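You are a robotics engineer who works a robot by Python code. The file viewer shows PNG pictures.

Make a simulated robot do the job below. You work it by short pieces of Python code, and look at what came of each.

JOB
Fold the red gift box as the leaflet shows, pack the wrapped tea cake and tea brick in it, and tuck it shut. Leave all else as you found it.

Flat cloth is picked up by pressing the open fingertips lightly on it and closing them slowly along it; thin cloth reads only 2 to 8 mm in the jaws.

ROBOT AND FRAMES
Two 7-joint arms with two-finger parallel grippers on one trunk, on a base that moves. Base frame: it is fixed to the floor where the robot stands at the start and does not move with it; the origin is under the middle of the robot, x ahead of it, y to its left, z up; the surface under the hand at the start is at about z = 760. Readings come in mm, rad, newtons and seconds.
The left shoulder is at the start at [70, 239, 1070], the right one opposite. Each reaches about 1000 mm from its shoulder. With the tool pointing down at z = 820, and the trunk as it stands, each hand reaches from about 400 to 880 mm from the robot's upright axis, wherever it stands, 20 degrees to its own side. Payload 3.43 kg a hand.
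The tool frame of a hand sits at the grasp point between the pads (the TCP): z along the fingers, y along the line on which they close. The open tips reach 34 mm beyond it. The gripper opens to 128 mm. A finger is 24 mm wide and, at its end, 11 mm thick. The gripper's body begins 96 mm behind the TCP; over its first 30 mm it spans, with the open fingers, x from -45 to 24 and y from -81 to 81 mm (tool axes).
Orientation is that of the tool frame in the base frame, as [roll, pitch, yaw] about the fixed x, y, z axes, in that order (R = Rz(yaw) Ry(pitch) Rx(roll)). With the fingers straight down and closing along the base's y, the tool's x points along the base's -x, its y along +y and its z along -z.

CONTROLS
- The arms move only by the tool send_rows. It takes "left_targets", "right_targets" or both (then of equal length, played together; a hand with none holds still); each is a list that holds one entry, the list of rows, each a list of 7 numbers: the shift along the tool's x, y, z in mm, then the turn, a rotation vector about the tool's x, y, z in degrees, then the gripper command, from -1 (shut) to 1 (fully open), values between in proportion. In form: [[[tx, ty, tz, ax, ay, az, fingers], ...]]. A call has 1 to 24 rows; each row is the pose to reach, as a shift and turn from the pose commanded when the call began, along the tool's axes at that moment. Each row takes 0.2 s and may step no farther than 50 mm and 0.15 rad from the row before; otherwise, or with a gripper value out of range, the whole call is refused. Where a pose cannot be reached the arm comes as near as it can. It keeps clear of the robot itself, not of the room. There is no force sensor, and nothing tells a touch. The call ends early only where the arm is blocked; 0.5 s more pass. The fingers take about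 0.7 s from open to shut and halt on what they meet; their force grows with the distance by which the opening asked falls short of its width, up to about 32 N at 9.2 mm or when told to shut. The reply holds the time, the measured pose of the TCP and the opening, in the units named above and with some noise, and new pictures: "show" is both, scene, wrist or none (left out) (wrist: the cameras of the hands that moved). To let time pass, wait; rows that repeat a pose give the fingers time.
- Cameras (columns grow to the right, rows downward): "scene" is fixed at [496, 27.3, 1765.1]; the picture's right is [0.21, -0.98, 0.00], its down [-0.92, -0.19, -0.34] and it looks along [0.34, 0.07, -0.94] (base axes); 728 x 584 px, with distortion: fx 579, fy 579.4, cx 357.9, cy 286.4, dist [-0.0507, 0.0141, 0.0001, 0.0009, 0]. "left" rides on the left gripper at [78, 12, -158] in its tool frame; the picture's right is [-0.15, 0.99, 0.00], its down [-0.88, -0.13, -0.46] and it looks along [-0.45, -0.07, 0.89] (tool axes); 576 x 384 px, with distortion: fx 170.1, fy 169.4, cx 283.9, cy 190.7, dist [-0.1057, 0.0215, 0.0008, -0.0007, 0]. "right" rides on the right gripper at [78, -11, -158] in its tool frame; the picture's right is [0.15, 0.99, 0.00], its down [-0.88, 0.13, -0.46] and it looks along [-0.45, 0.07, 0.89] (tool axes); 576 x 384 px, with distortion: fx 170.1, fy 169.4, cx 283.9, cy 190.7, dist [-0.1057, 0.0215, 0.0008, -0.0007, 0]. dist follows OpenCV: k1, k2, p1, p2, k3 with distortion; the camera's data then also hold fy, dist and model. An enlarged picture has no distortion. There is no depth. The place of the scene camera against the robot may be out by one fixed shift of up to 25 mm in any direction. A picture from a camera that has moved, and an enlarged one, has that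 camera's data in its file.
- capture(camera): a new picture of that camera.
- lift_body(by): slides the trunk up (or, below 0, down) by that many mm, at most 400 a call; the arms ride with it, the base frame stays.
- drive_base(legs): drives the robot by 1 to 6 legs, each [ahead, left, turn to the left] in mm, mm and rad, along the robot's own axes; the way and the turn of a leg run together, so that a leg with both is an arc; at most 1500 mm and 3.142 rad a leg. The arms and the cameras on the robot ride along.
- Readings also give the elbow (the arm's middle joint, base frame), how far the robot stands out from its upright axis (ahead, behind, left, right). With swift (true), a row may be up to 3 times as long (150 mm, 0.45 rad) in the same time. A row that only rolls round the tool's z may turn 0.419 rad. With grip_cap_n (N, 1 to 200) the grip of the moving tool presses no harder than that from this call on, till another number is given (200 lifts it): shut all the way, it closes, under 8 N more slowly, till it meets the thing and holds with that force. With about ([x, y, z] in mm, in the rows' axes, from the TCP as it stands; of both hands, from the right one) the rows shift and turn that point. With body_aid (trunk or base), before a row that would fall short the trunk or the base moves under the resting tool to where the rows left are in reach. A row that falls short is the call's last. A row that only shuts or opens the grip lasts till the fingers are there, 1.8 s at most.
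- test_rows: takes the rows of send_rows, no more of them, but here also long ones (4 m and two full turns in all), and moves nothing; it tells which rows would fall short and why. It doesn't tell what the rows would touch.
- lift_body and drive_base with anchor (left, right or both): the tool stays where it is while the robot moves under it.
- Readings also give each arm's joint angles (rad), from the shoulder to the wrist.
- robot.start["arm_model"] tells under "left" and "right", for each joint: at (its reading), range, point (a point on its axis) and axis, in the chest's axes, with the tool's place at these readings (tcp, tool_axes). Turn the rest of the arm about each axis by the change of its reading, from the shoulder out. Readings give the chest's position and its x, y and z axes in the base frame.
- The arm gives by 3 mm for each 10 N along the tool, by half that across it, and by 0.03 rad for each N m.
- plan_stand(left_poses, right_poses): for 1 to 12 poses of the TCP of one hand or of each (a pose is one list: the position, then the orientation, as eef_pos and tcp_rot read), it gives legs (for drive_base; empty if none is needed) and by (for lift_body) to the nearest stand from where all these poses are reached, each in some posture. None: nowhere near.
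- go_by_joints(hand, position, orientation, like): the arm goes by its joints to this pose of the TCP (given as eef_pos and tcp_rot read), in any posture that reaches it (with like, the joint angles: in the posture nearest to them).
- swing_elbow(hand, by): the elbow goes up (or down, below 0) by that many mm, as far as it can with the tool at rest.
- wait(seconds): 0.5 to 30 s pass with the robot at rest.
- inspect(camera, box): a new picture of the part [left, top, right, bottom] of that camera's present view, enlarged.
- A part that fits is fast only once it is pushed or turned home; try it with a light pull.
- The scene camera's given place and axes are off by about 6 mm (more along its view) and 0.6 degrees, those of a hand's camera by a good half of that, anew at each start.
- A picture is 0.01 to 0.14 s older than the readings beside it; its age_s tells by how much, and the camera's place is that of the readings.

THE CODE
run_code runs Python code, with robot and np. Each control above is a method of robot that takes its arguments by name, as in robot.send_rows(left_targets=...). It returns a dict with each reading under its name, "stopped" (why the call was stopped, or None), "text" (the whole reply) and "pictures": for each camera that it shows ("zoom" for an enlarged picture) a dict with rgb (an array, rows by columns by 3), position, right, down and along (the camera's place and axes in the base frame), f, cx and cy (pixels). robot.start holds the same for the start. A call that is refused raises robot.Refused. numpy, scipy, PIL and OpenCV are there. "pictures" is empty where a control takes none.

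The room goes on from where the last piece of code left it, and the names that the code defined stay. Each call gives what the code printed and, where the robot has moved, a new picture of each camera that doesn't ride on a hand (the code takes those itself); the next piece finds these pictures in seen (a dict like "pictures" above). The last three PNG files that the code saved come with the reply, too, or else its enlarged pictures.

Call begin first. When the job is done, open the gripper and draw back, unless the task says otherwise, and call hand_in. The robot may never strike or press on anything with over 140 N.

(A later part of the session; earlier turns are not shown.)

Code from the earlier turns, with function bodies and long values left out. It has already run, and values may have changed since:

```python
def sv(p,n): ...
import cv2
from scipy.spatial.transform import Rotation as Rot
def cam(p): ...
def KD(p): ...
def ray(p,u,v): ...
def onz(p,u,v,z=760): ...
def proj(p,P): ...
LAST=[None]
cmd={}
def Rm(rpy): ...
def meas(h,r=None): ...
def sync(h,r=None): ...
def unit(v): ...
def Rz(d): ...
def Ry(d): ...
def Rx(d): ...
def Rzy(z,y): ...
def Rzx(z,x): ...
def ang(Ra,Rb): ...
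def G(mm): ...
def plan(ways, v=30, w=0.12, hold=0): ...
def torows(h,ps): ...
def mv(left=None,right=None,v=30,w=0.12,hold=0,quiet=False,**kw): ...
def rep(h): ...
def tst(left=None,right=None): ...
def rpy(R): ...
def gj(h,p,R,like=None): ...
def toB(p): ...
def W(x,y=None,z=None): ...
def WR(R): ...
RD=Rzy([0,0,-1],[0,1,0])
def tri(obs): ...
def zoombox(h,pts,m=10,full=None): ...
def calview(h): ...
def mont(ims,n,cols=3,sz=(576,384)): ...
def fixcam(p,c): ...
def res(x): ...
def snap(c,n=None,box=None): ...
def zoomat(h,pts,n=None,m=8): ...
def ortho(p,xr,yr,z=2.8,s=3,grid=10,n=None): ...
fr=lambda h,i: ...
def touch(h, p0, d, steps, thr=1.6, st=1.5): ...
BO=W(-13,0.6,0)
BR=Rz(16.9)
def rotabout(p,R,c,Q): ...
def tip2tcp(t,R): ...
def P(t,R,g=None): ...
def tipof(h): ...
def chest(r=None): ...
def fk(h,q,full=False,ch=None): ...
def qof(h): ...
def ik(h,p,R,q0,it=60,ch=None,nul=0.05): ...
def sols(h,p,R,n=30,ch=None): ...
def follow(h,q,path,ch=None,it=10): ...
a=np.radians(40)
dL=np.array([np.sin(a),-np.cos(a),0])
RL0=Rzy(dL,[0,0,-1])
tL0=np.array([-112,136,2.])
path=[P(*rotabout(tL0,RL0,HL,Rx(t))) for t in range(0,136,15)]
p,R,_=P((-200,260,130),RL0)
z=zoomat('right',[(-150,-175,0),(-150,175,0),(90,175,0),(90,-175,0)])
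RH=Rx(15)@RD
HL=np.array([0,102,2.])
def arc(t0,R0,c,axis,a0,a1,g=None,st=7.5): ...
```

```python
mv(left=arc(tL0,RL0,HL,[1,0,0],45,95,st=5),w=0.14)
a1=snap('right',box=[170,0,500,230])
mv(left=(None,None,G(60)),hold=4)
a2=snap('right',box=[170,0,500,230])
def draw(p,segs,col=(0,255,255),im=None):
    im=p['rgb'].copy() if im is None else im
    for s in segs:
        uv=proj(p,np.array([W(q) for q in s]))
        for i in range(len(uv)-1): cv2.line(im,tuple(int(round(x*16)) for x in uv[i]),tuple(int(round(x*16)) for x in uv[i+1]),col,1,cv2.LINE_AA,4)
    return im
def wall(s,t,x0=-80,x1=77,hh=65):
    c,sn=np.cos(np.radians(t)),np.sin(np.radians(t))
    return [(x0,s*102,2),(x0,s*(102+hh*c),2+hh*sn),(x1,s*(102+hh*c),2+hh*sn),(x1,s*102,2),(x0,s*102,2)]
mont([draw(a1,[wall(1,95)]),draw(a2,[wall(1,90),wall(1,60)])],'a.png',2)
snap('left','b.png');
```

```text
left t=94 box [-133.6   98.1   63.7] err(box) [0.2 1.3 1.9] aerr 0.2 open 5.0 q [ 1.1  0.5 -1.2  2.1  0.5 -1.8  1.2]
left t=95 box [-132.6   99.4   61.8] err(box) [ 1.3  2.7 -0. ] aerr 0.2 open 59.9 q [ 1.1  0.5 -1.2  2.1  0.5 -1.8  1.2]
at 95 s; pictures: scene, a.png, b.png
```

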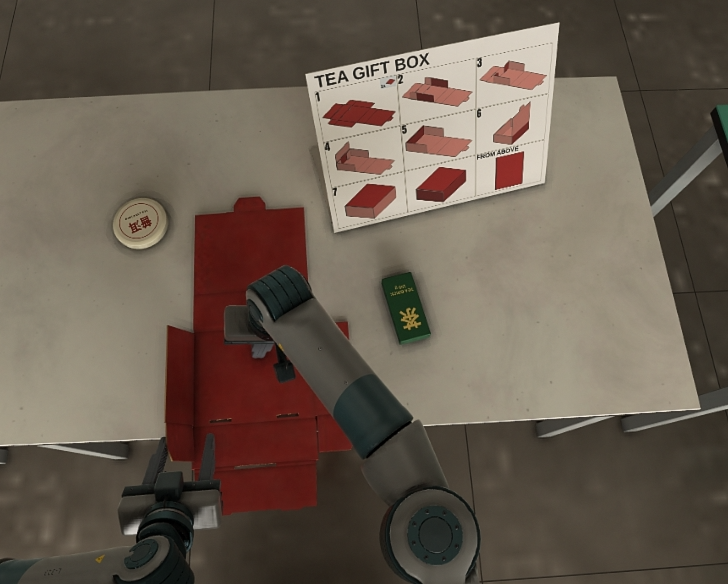

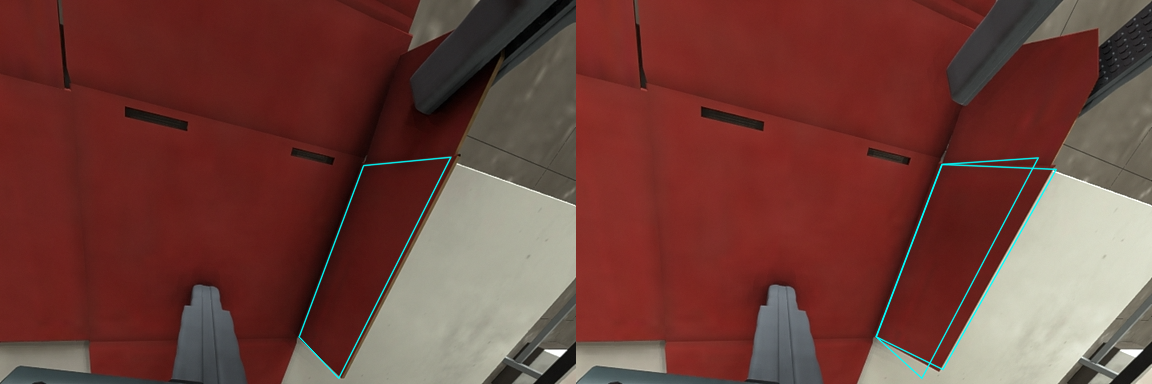

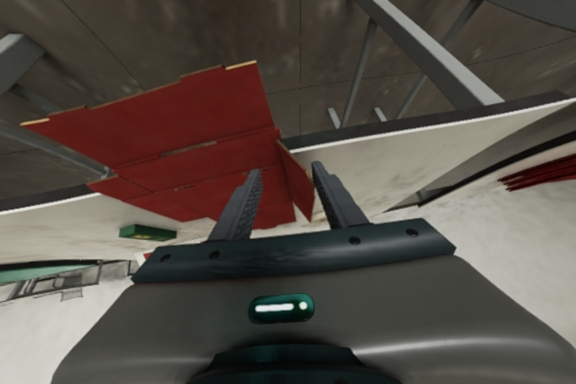

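```python
mv(left=(None,None,G(110)),hold=4)
def wallang(p,s,u,v):
    # angle of wall from pixel of its top back corner
    ts=np.arange(0,150,0.25); uv=proj(p,np.array([W(wall(s,t)[2]) for t in ts])); d=np.linalg.norm(uv-[u,v],axis=1); return ts[d.argmin()],d.min()
a1=snap('left',box=[230,110,380,240]); robot.wait(seconds=5); a2=snap('left',box=[230,110,380,240])
mont([draw(a1,[wall(1,t) for t in(45,60,75)]),a2],'a.png',2)
```

```text
left t=97 box [-132.5   99.5   62. ] err(box) [1.3 2.8 0.2] aerr 0.2 open 109.7 q [ 1.1  0.5 -1.2  2.1  0.5 -1.8  1.2]
at 102 s; pictures: scene, a.png
```

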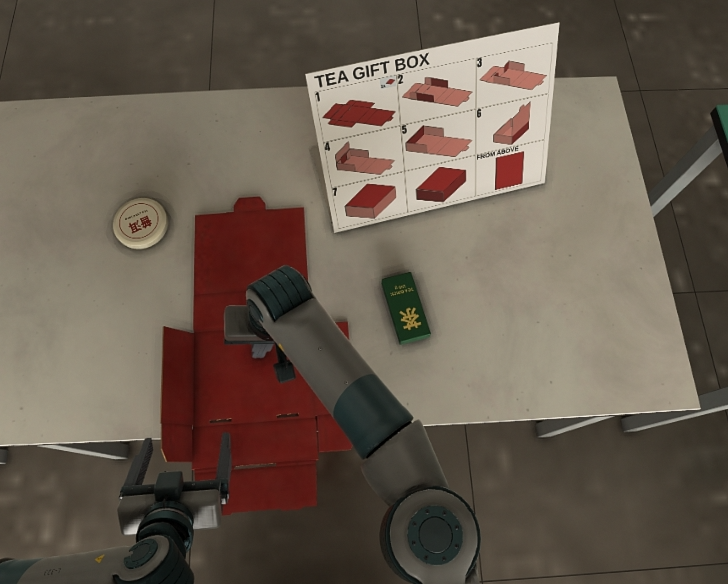

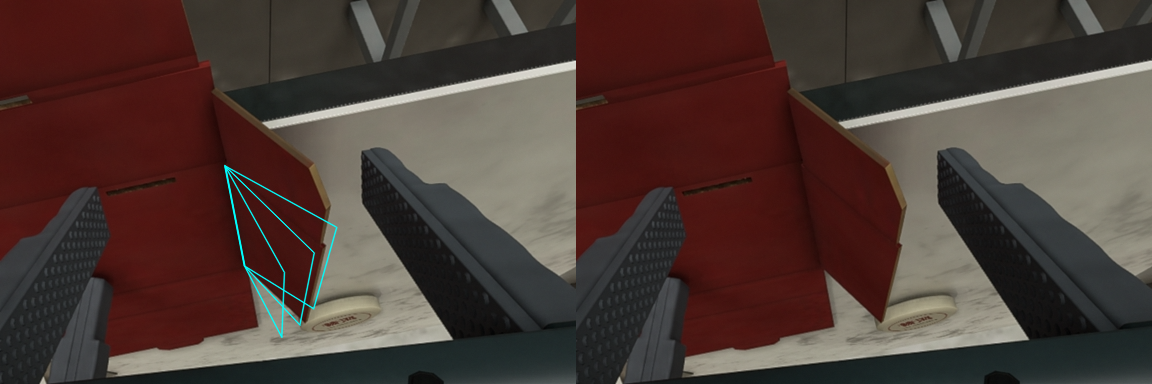

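```python
mv(left=(None,None,G(40)),hold=2,quiet=True)
mv(left=(None,None,G(4.5)),hold=3)
tst(left=arc(tL0,RL0,HL,[1,0,0],95,132,st=5))
mv(left=arc(tL0,RL0,HL,[1,0,0],95,132,st=5),w=0.14,hold=2)
a1=snap('right',box=[170,0,500,230])
mv(left=arc(tL0,RL0,HL,[1,0,0],132,95,st=5),w=0.14)
mv(left=(None,None,G(70)),hold=4)
a2=snap('left',box=[230,110,380,240])
mont([draw(a1,[wall(1,128)]),draw(a2,[wall(1,t) for t in(75,90,105)])],'a.png',2)
```

```text
left t=105 box [-132.9   99.1   61.7] err(box) [ 1.   2.3 -0.1] aerr 0.3 open 5.4 q [ 1.1  0.5 -1.2  2.1  0.5 -1.8  1.2]
every row is in reach
left t=107 box [-134.    62.7   48.7] err(box) [-0.2  0.8  2.1] aerr 0.4 open 5.7 q [ 1.5  0.1 -1.9  1.8  0.7 -2.   1.4]
left t=109 box [-133.    99.    62.3] err(box) [0.9 2.3 0.5] aerr 0.3 open 4.3 q [ 1.6  0.5 -1.8  2.1  0.8 -1.5  1.7]
left t=111 box [-132.9   98.8   62.8] err(box) [1. 2. 1.] aerr 0.4 open 70.2 q [ 1.6  0.5 -1.8  2.1  0.8 -1.5  1.7]
at 111 s; pictures: scene, a.png
```

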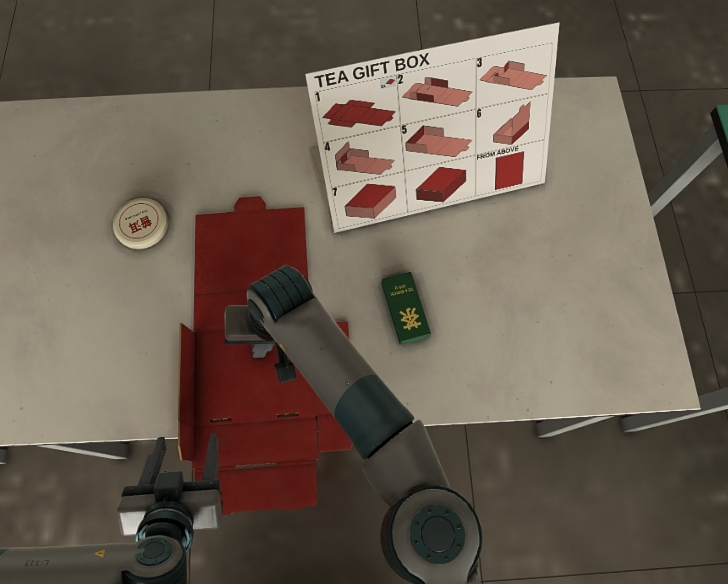

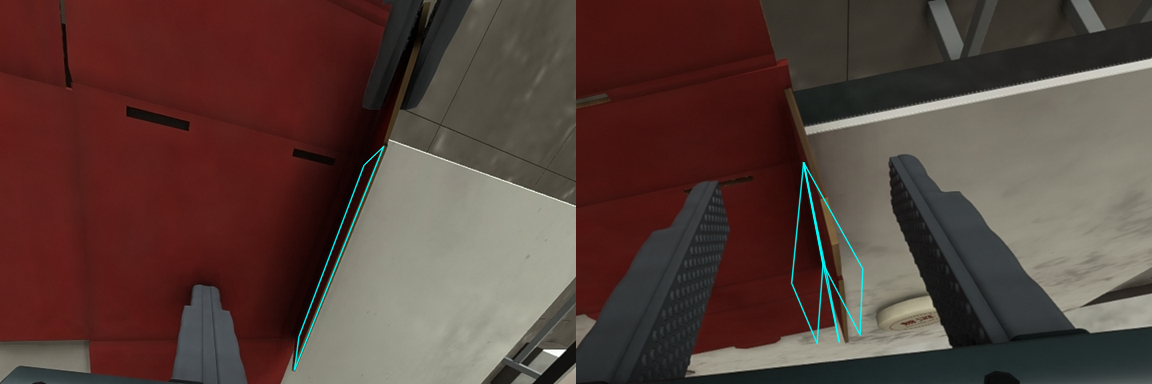

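```python
mv(left=(None,None,G(4.5)),hold=4)
tst(left=arc(tL0,RL0,HL,[1,0,0],95,138,st=5))
mv(left=arc(tL0,RL0,HL,[1,0,0],95,138,st=5),w=0.14,hold=2)
mv(left=arc(tL0,RL0,HL,[1,0,0],138,92,st=5),w=0.14)
mv(left=(None,None,G(40)),hold=4)
a2=snap('left',box=[230,110,380,240]); a1=snap('right',box=[170,0,500,230])
mont([draw(a1,[wall(1,90)]),draw(a2,[wall(1,t) for t in(80,100)])],'a.png',2); sv(a2,'b.png')
```

```text
left t=112 box [-132.8   98.7   62.5] err(box) [1.1 1.9 0.7] aerr 0.4 open 4.6 q [ 1.6  0.5 -1.8  2.1  0.8 -1.5  1.7]
every row is in reach
left t=115 box [-133.    59.5   43.5] err(box) [0.9 2.1 1.3] aerr 0.4 open 5.8 q [ 1.7 -0.  -2.1  1.8  1.  -1.9  1.5]
left t=117 box [-134.2  100.1   62.4] err(box) [-0.4  0.2  0.4] aerr 0.4 open 4.6 q [ 1.7  0.5 -1.9  2.1  0.8 -1.4  1.8]
left t=118 box [-132.2  101.3   64.1] err(box) [1.6 1.4 2.1] aerr 0.3 open 40.1 q [ 1.7  0.5 -1.9  2.1  0.8 -1.4  1.8]
at 119 s; pictures: scene, a.png, b.png
```

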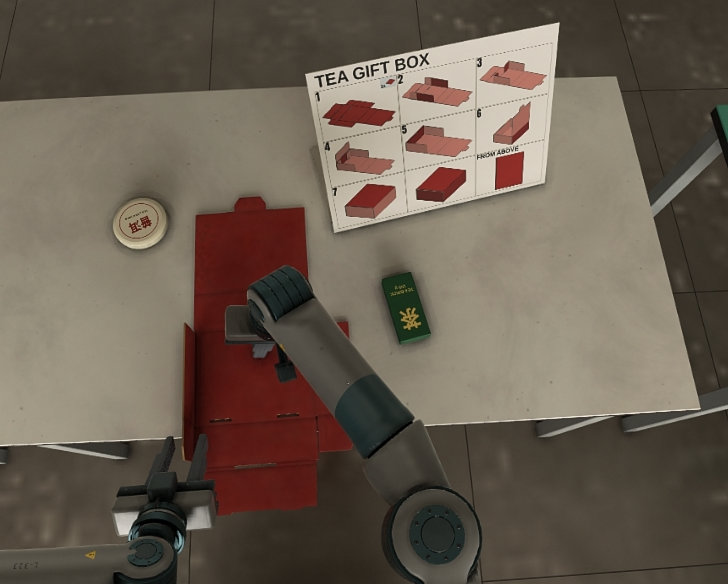

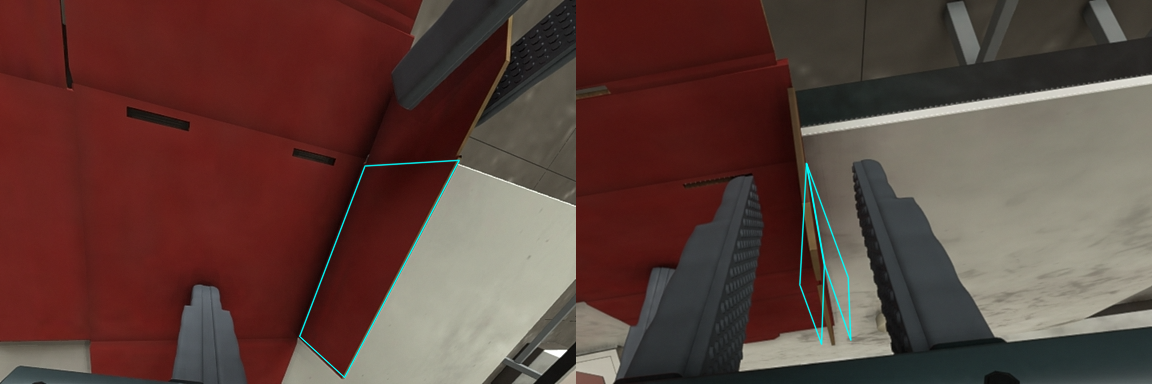

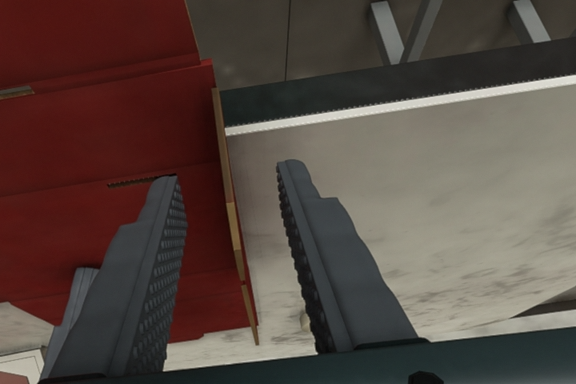

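```python
def back(h,d,g=None,**k):
    p,R,_=cmd[h]; return mv(**{h:(p-R[:,2]*d,R,g)},**k)
back('left',90)
mv(right=[P((35,-10,100),RH),P((-100,-250,170),Ry(-20)@RD)],v=40)
dR=np.array([np.sin(a),np.cos(a),0]); RR0=Rzy(dR,[0,0,1]); tR0=np.array([-121,-133,2.]); HR=np.array([0,-102,2.])
p,R,_=P((-210,-260,150),RR0)
gj('right',p,R,like=[1.0,1.3,-1.5,2.1,0.9,0.4,1.8])
tst(right=[P(tR0-70*dR,RR0),P(tR0,RR0)]+arc(tR0,RR0,HR,[-1,0,0],0,140,st=10))
LH=Rx(-15)@RD
tst(left=[P((-100,100,140),Ry(-25)@RD),P((35,10,100),LH),P((35,10,3),LH)]);
```

```text
left t=120 box [-189.7   97.4  131.6] err(box) [ 2.  -0.1  0.7] aerr 0.3 open 40.1 q [ 1.8  0.5 -1.8  2.3  0.9 -1.6  1.8]
right t=123 box [-113.  -249.4  202.2] err(box) [-1.4  0.6  0.3] aerr 0.0 open 0.1 q [ 1.8  0.8 -1.6  1.9 -1.7  1.5 -2.1]
right t=129 box [-232.6 -286.5  150.2] err(box) [0. 0. 0.] aerr 0.0 open 0.1 q [ 1.   1.5 -1.5  2.2  0.9  0.4  1.8]
right hand would fall short: row 14, 15, 16 (row 14: the arm would meet the other arm; short by 9.0 mm and 0.157 rad; the last pose is in reach with the trunk moved by 50.0 mm; with body_aid the robot looks for a place from which the rows are in reach)
every row is in reach
at 129 s; pictures: scene
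```

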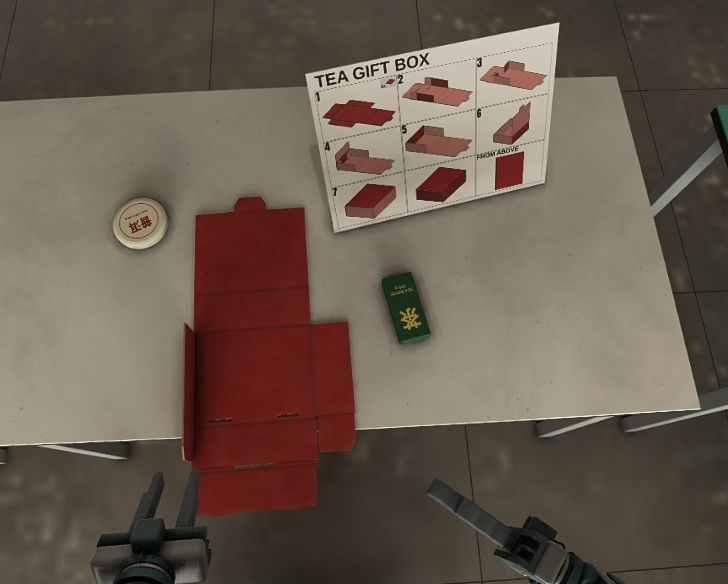

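```python
mv(left=[P((-100,100,140),Ry(-25)@RD,-1),P((35,10,100),LH),P((35,10,14),LH)],v=40)
touch('left',P((35,10,9),LH)[0],[0,0,-1],8,thr=1.5)
mv(right=[P((-185,-211,60),RR0,G(26)),P(tR0-45*dR,RR0,G(26))],hold=1)
tst(right=[P(tR0,RR0)]+arc(tR0,RR0,HR,[-1,0,0],0,140,st=10))
print(tipof('left'),tipof('right'))
z=zoomat('left',[(-150,-175,0),(-150,110,0),(90,110,0),(90,-175,0)]); ortho(z,(-160,100),(-190,120),s=2.5,n='a.png'); snap('right','b.png',[200,90,380,230]);
```

```text
left t=132 box [35.8 17.8 46. ] err(box) [ 0.8 -1.  -0.8] aerr 0.2 open 0.0 q [ 1.5  0.  -1.6  0.6  1.7 -1.4  0.5]
   [36.2 20.5 39.9] lag 0.3
   [35.3 19.1 38.5] lag 0.4
   [35.3 18.1 38.3] lag 1.7
right t=137 box [-171.9 -192.9    1. ] err(box) [-0.2  0.7 -1. ] aerr 0.3 open 26.6 q [ 0.7  1.1 -1.4  1.9  1.1  0.4  1.5]
every row is in reach
[35.5  9.7  5.4] [-150.  -166.9    1. ]
at 137 s; pictures: scene, a.png, b.png
```

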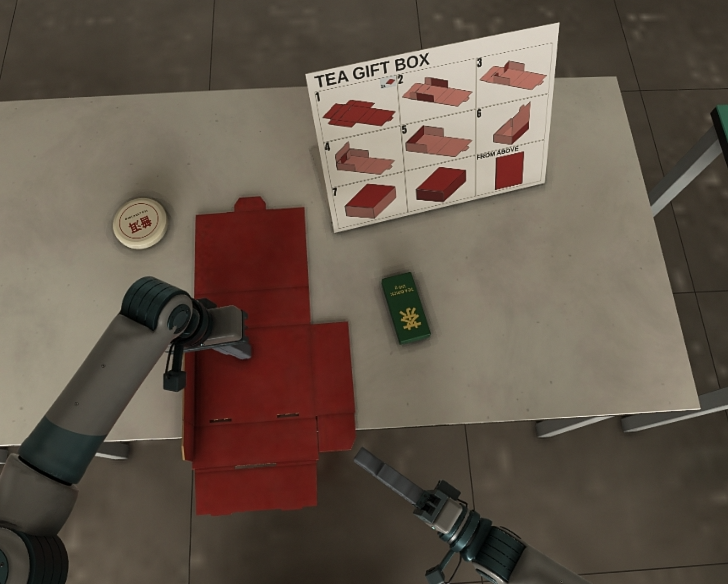

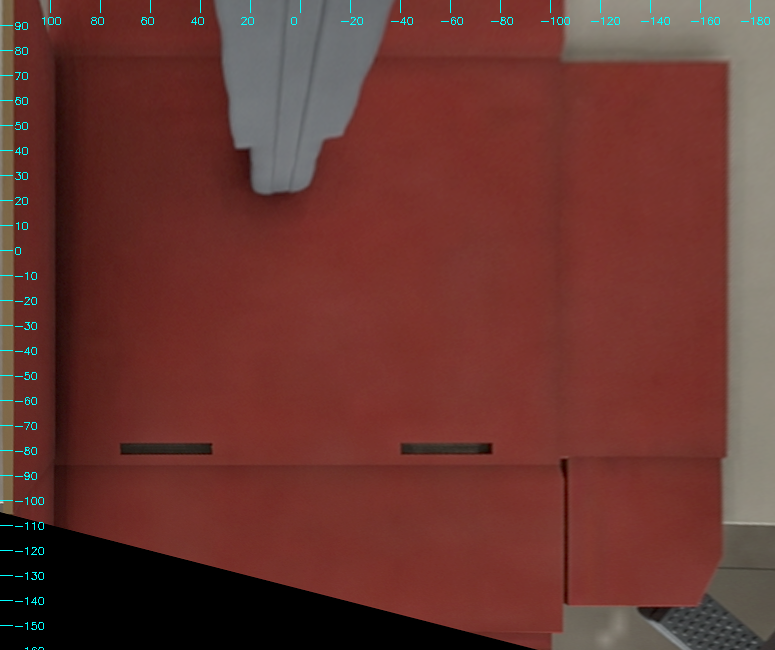

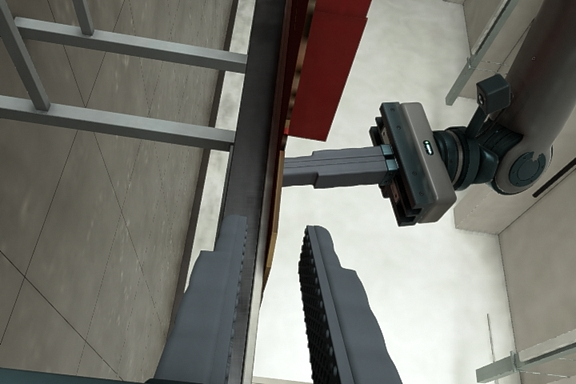

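```python
HR=np.array([0,-103,2.]); tR0=np.array([-122,-134,2.])
mv(right=P(tR0,RR0,G(26)),v=15,hold=1)
mv(right=(None,None,G(4.5)),hold=3)
mv(right=arc(tR0,RR0,HR,[-1,0,0],0,90,st=5),w=0.14)
a0=snap('left',box=[70,0,400,230])
mv(right=arc(tR0,RR0,HR,[-1,0,0],90,135,st=5),w=0.14,hold=2)
mv(right=arc(tR0,RR0,HR,[-1,0,0],135,91,st=5),w=0.14)
mv(right=(None,None,G(40)),hold=4)
a2=snap('right',box=[200,110,350,240]); a1=snap('left',box=[70,0,400,230])
mont([a0,draw(a1,[wall(-1,90)]),draw(a2,[wall(-1,t) for t in(80,100)]),a2],'a.png',2)
```

```text
right t=138 box [-142.8 -160.6    0.6] err(box) [ 1.  -0.6 -1.4] aerr 0.4 open 26.6 q [ 0.8  1.  -1.4  1.8  1.2  0.3  1.4]
right t=139 box [-142.7 -160.3    0.4] err(box) [ 1.1 -0.3 -1.6] aerr 0.3 open 4.9 q [ 0.8  1.  -1.4  1.8  1.2  0.3  1.4]
right t=143 box [-144.4 -102.9   60.3] err(box) [-0.5  0.1  1.3] aerr 0.1 open 5.9 q [ 1.   0.5 -1.1  2.2  0.5 -1.8  1.3]
right t=146 box [-143.2  -61.8   42.5] err(box) [0.6 0.8 0.2] aerr 0.4 open 6.0 q [ 1.5  0.1 -1.9  1.8  0.8 -2.   1.4]
right t=148 box [-143.3 -101.5   58. ] err(box) [ 0.6  0.5 -1. ] aerr 0.5 open 4.6 q [ 1.6  0.5 -1.8  2.1  0.8 -1.5  1.7]
right t=149 box [-143.9 -101.7   58. ] err(box) [-0.1  0.3 -1. ] aerr 0.2 open 39.5 q [ 1.6  0.5 -1.8  2.1  0.7 -1.5  1.7]
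at 149 s; pictures: scene, a.png
```

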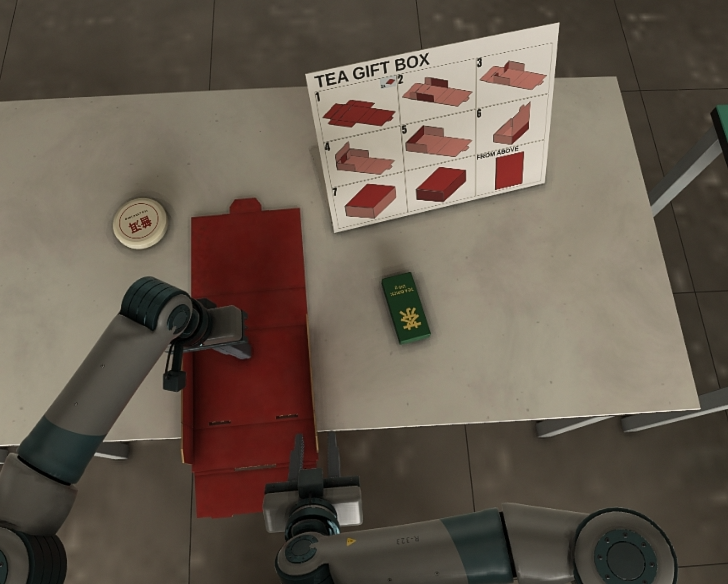

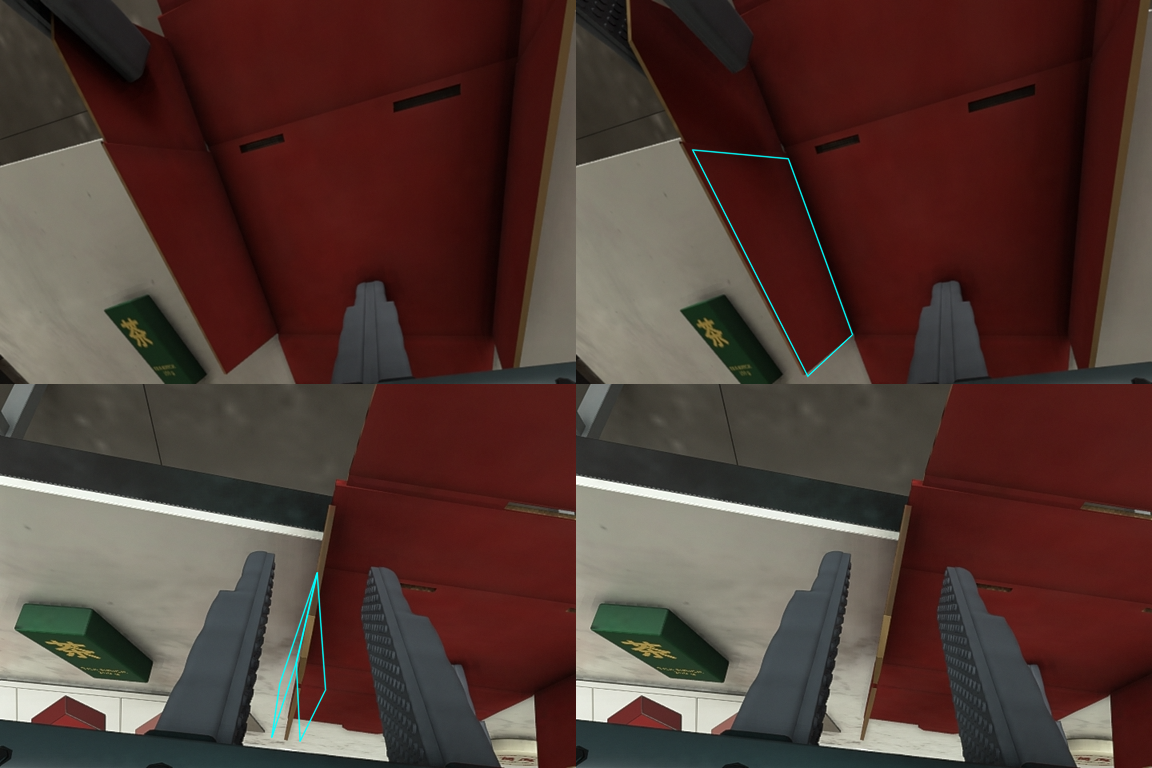

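```python
back('right',80)
RF=Rz(180)@RD
mv(right=P((-120,-103,120),Ry(-5)@RD,G(30)))
z=zoomat('right',[(-160,-110,0),(-160,110,0),(-30,110,0),(-30,-110,0)]); ortho(z,(-165,-40),(-125,125),s=4,n='a.png');
tst(right=[P((-120,-103,120),Rz(t)@RD) for t in(60,120,180)]+[P((-118,-103,35),RF)]+arc((-118,-103,35),RF,(-80,-103,0),[0,0,-1],0,140,st=15));
```

```text
right t=150 box [-194.5 -102.   120.3] err(box) [ 0.8 -1.  -0. ] aerr 0.2 open 39.5 q [ 1.7  0.5 -1.8  2.3  0.9 -1.6  1.8]
right t=152 box [-123.8 -103.6  153.3] err(box) [-0.8 -0.6 -0.6] aerr 0.4 open 29.7 q [ 1.7  0.5 -1.6  1.6  1.6 -1.6  1.2]
every row is in reach
at 152 s; pictures: scene, a.png
```

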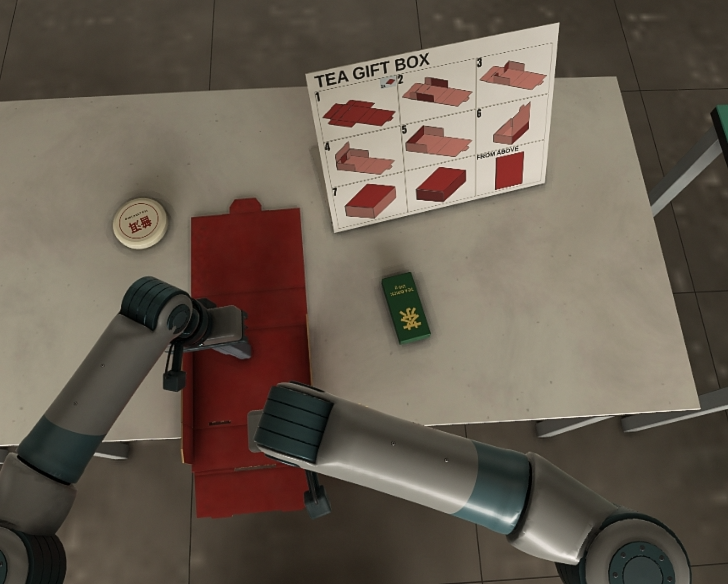

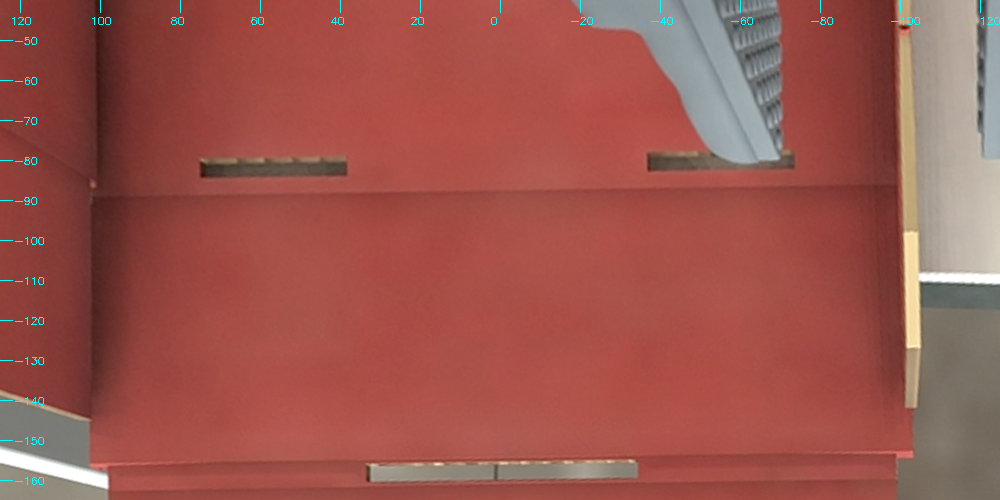

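```python
YAW=16.9
def reframe(dx,dy,dyaw):
    global BO,BR,YAW
    BO=W(dx,dy,0); YAW+=dyaw; BR=Rz(YAW)
reframe(-4.2,1.8,0.8)
mv(right=[P((-120,-103,120),Rz(t)@RD) for t in(60,120,180)],w=0.14)
tE=np.array([-116,-103.5,36]); cE=np.array([-80,-102,0])
mv(right=P(tE,RF,G(30)),v=25,hold=1)
snap('right','b.png')
mv(right=(None,None,G(5)),hold=3)
mv(right=arc(tE,RF,cE,[0,0,-1],0,90,st=7.5),w=0.14)
a0=snap('left',box=[70,0,400,230]); sv(a0,'a.png')
```

```text
right t=158 box [-119.9 -101.9  153.6] err(box) [ 0.1  1.1 -0.4] aerr 0.3 open 29.7 q [ 1.7  0.4 -1.5  1.6  1.6 -1.7 -2. ]
right t=160 box [-115.9 -103.4   69.2] err(box) [ 0.1  0.1 -0.8] aerr 0.4 open 29.7 q [ 1.5  0.4 -1.6  1.6  1.5 -1.6 -2. ]
right t=161 box [-116.  -103.4   70.2] err(box) [-0.   0.1  0.2] aerr 0.4 open 5.4 q [ 1.5  0.4 -1.6  1.6  1.5 -1.6 -2. ]
right t=164 box [-82.7 -65.8  69.5] err(box) [-1.2  0.2 -0.5] aerr 0.2 open 5.0 q [ 1.5  0.3 -1.5  1.4  1.5 -1.6 -0.5]
at 164 s; pictures: scene, b.png, a.png
```

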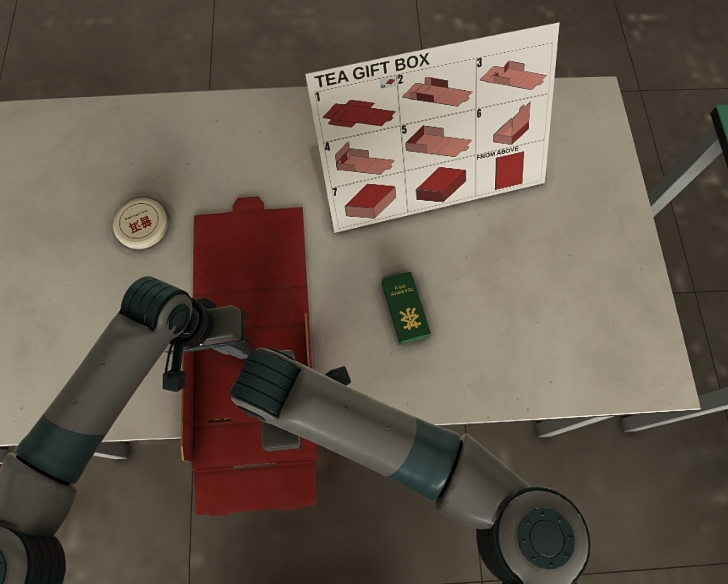

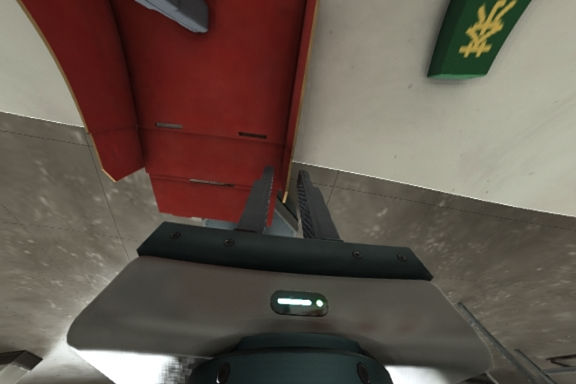

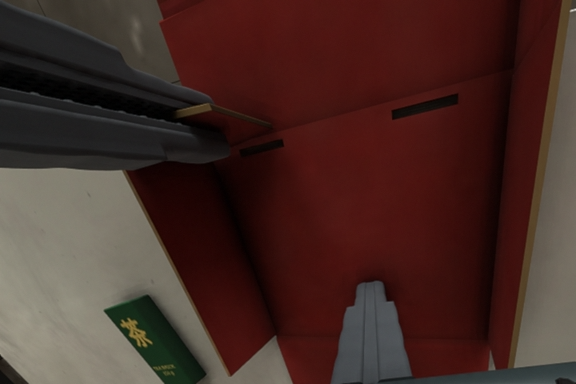

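```python
mv(right=arc(tE,RF,cE,[0,0,-1],90,135,st=7.5),w=0.14,hold=2)
a0=snap('left',box=[70,0,400,230])
mv(right=arc(tE,RF,cE,[0,0,-1],135,90,st=7.5),w=0.14)
mv(right=(None,None,G(40)),hold=4)
a1=snap('left',box=[70,0,400,230]); a2=snap('right',box=[180,40,400,240])
mont([a0,a1,a2],'a.png',2)
z=zoomat('right',[(-130,-110,0),(-130,110,0),(0,110,0),(0,-110,0)]); ortho(z,(-135,-20),(-125,125),s=4,n='b.png');
```

```text
right t=165 box [-54.5 -74.7  69.2] err(box) [ 1.1  0.8 -0.8] aerr 0.4 open 4.9 q [ 1.5  0.3 -1.5  1.3  1.5 -1.6  0.2]
right t=167 box [-79.5 -66.3  68.6] err(box) [ 2.  -0.3 -1.4] aerr 0.3 open 4.3 q [ 1.5  0.3 -1.5  1.4  1.5 -1.6 -0.5]
right t=168 box [-79.5 -66.5  68.6] err(box) [ 2.  -0.5 -1.4] aerr 0.3 open 39.6 q [ 1.5  0.3 -1.5  1.4  1.5 -1.6 -0.5]
at 168 s; pictures: scene, a.png, b.png
```

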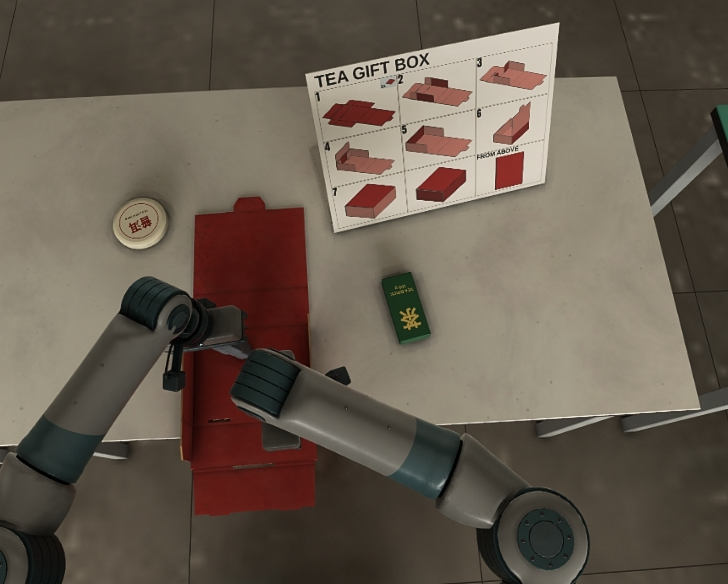

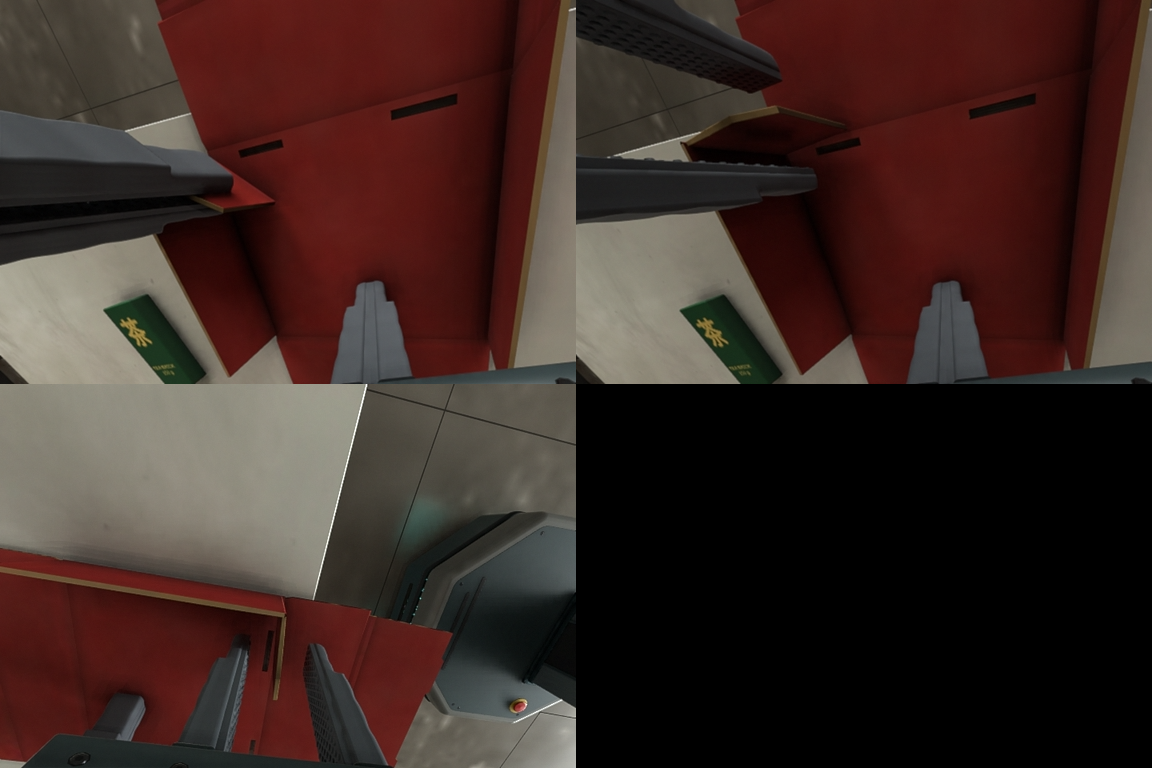

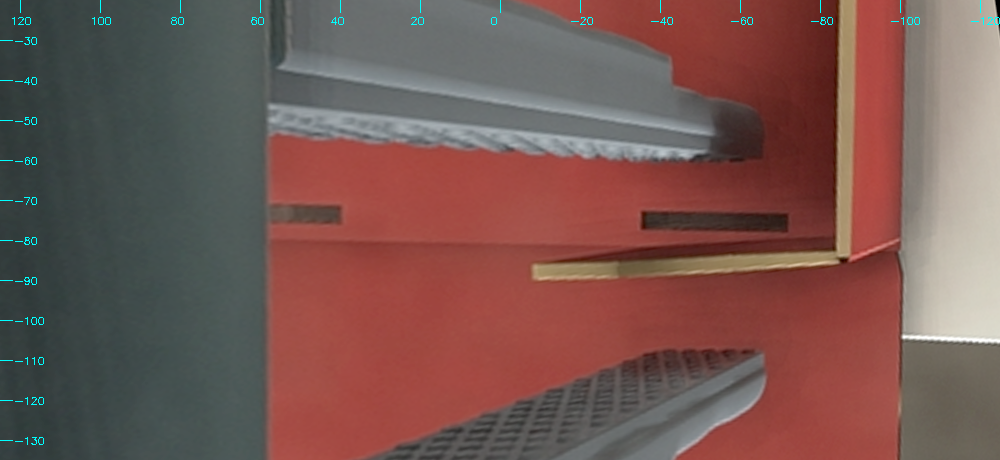

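```python
mv(right=(None,None,G(5)),hold=3,quiet=True)
mv(right=arc(tE,RF,cE,[0,0,-1],90,138,st=7.5),w=0.14,hold=2)
mv(right=arc(tE,RF,cE,[0,0,-1],138,90,st=7.5),w=0.14)
mv(right=(None,None,G(40)),hold=4)
z=zoomat('right',[(-130,-110,0),(-130,110,0),(0,110,0),(0,-110,0)]); ortho(z,(-135,-20),(-125,125),s=4,n='b.png');
back('right',80)
mv(left=[P((35,10,110),LH),P((-120,103,130),RD,G(30))],right=[P((-81,-66,116),Rz(90)@RD),P((-60,-150,130),RD,G(70))],v=35,w=0.14)
RH2=Rx(0)@RD
mv(left=[P((-120,103,130),Rz(-t)@RD) for t in(60,120,180)],w=0.14)
mv(right=[P((45,-35,110),RH2,G(70))])
z=zoomat('right',[(-140,-110,0),(-140,110,0),(80,110,0),(80,-110,0)]); ortho(z,(-160,100),(-135,135),s=3.5,n='a.png');
```

```text
right t=172 box [-54.7 -76.8  69. ] err(box) [-0.4 -0.  -1. ] aerr 0.1 open 5.7 q [ 1.5  0.3 -1.5  1.3  1.5 -1.6  0.2]
right t=173 box [-80.6 -66.   69.5] err(box) [ 0.9 -0.  -0.5] aerr 0.3 open 5.0 q [ 1.6  0.3 -1.6  1.4  1.6 -1.6 -0.5]
right t=175 box [-81.8 -66.5  69.1] err(box) [-0.3 -0.5 -0.9] aerr 0.3 open 39.9 q [ 1.6  0.3 -1.6  1.4  1.6 -1.6 -0.5]
right t=176 box [-81.1 -65.3 148.4] err(box) [ 0.4  0.7 -1.6] aerr 0.3 open 39.9 q [ 1.7  0.3 -1.5  1.4  1.6 -1.7 -0.5]
left t=181 box [-120.1  103.9  163.8] err(box) [-0.1  0.9 -0.2] aerr 0.1 open 30.2 q [ 1.8  0.4 -1.7  1.6  1.8 -1.6  1.1]
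right t=181 box [ -60.8 -148.7  163.1] err(box) [-0.8  1.3 -0.9] aerr 0.2 open 70.0 q [ 1.7  0.4 -1.5  1.3  1.7 -1.7  0.9]
left t=186 box [-118.5  103.   164.6] err(box) [ 1.5 -0.   0.6] aerr 0.3 open 30.2 q [ 1.7  0.4 -1.5  1.6  1.7 -1.7 -2. ]
right t=189 box [ 47.  -35.6 143.1] err(box) [ 2.  -0.6 -0.9] aerr 0.4 open 70.0 q [ 1.7 -0.2 -1.5  0.2  1.6 -1.7  0.4]
at 189 s; pictures: scene, b.png, a.png
```

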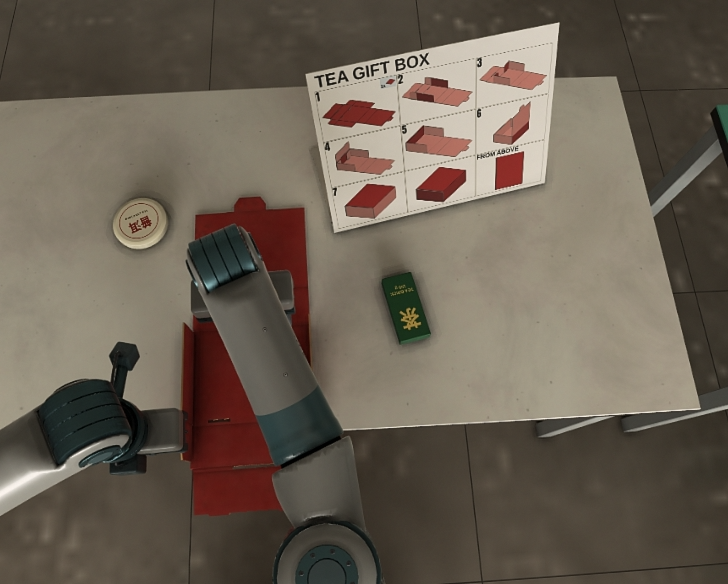

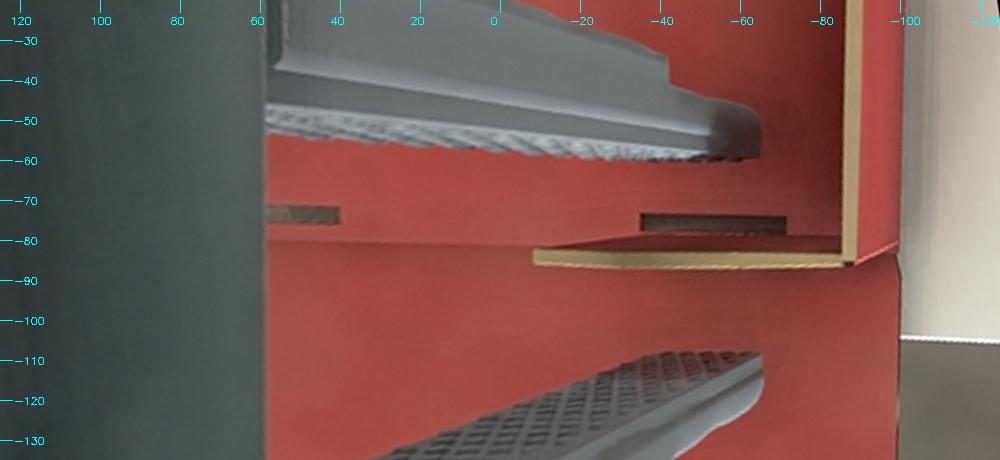

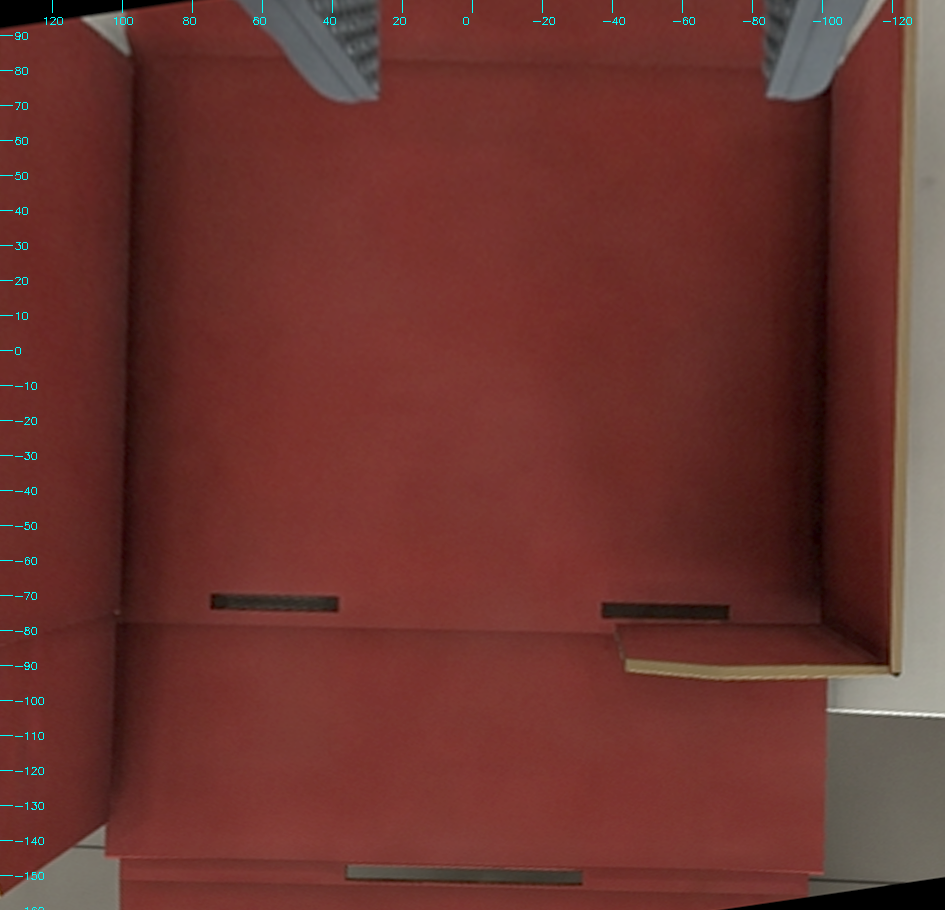

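```python
reframe(3.4,-1.1,-1.3)
mv(right=P((38,-45,14),RD,G(60)))
touch('right',P((38,-45,7),RD)[0],[0,0,-1],8,thr=1.8)
tEl=np.array([-116,103,36]); cEl=np.array([-80,101.5,0])
tst(left=[P(tEl,RF)]+arc(tEl,RF,cEl,[0,0,1],0,140,st=15))
mv(left=P((-116,103,85),RF,G(30)))
z=zoomat('left',[(-150,60,0),(-150,140,60),(0,140,60),(0,60,0)]); ortho(z,(-160,0),(50,150),z=66,s=4,n='a.png');
```

```text
right t=190 box [ 35.1 -45.8  47. ] err(box) [-2.9 -0.8 -1. ] aerr 0.6 open 59.9 q [ 1.5 -0.  -1.5  0.6  1.4 -1.6  0.6]
   [ 34.1 -49.2  37.5] lag -0.5
   [ 34.4 -48.5  36.8] lag 0.3
   [ 34.4 -48.5  36.7] lag 1.7
   [ 34.5 -48.6  36.6] lag 3.1
every row is in reach
left t=194 box [-114.5  102.7  120.4] err(box) [ 1.5 -0.3  1.4] aerr 0.1 open 30.2 q [ 1.6  0.4 -1.5  1.5  1.6 -1.6 -2. ]
at 194 s; pictures: scene, a.png
```

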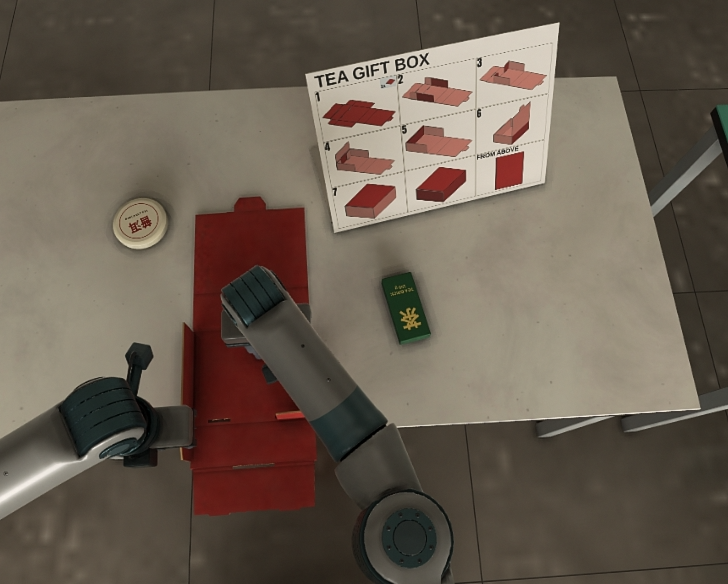

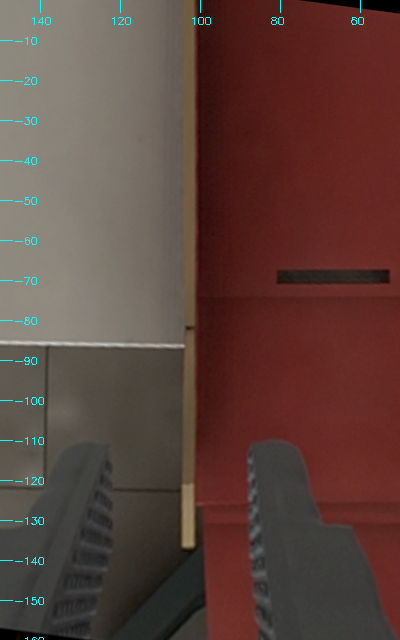

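```python
tEl=np.array([-117,103,36]); cEl=np.array([-81,101.5,0])
mv(left=P(tEl,RF,G(30)),v=25,hold=1)
mv(left=(None,None,G(5)),hold=3)
mv(left=arc(tEl,RF,cEl,[0,0,1],0,136,st=7.5),w=0.14,hold=2)
mv(left=arc(tEl,RF,cEl,[0,0,1],136,90,st=7.5),w=0.14)
mv(left=(None,None,G(40)),hold=4)
z=zoomat('left',[(-130,-110,0),(-130,110,0),(0,110,0),(0,-110,0)]); ortho(z,(-135,-20),(-125,125),s=4,n='b.png');
z=zoomat('right',[(-140,-110,0),(-140,110,0),(80,110,0),(80,-110,0)],'a.png')
```

```text
left t=195 box [-117.3  105.8   71.3] err(box) [-0.3  2.8  1.3] aerr 0.2 open 30.2 q [ 1.5  0.4 -1.6  1.6  1.5 -1.6 -2. ]
left t=196 box [-117.4  105.8   71. ] err(box) [-0.4  2.8  1. ] aerr 0.5 open 4.2 q [ 1.5  0.4 -1.6  1.6  1.5 -1.6 -2. ]
left t=201 box [-55.5  76.4  71. ] err(box) [0.7 1.  1. ] aerr 0.1 open 4.2 q [ 1.5  0.3 -1.5  1.3  1.5 -1.6  0.2]
left t=203 box [-81.8  67.6  70.9] err(box) [0.7 2.1 0.9] aerr 0.2 open 4.1 q [ 1.6  0.3 -1.5  1.4  1.6 -1.6 -0.5]
left t=204 box [-82.9  65.5  71.4] err(box) [-0.4 -0.   1.4] aerr 0.3 open 40.5 q [ 1.6  0.3 -1.5  1.4  1.6 -1.6 -0.5]
at 204 s; pictures: scene, b.png, a.png
```

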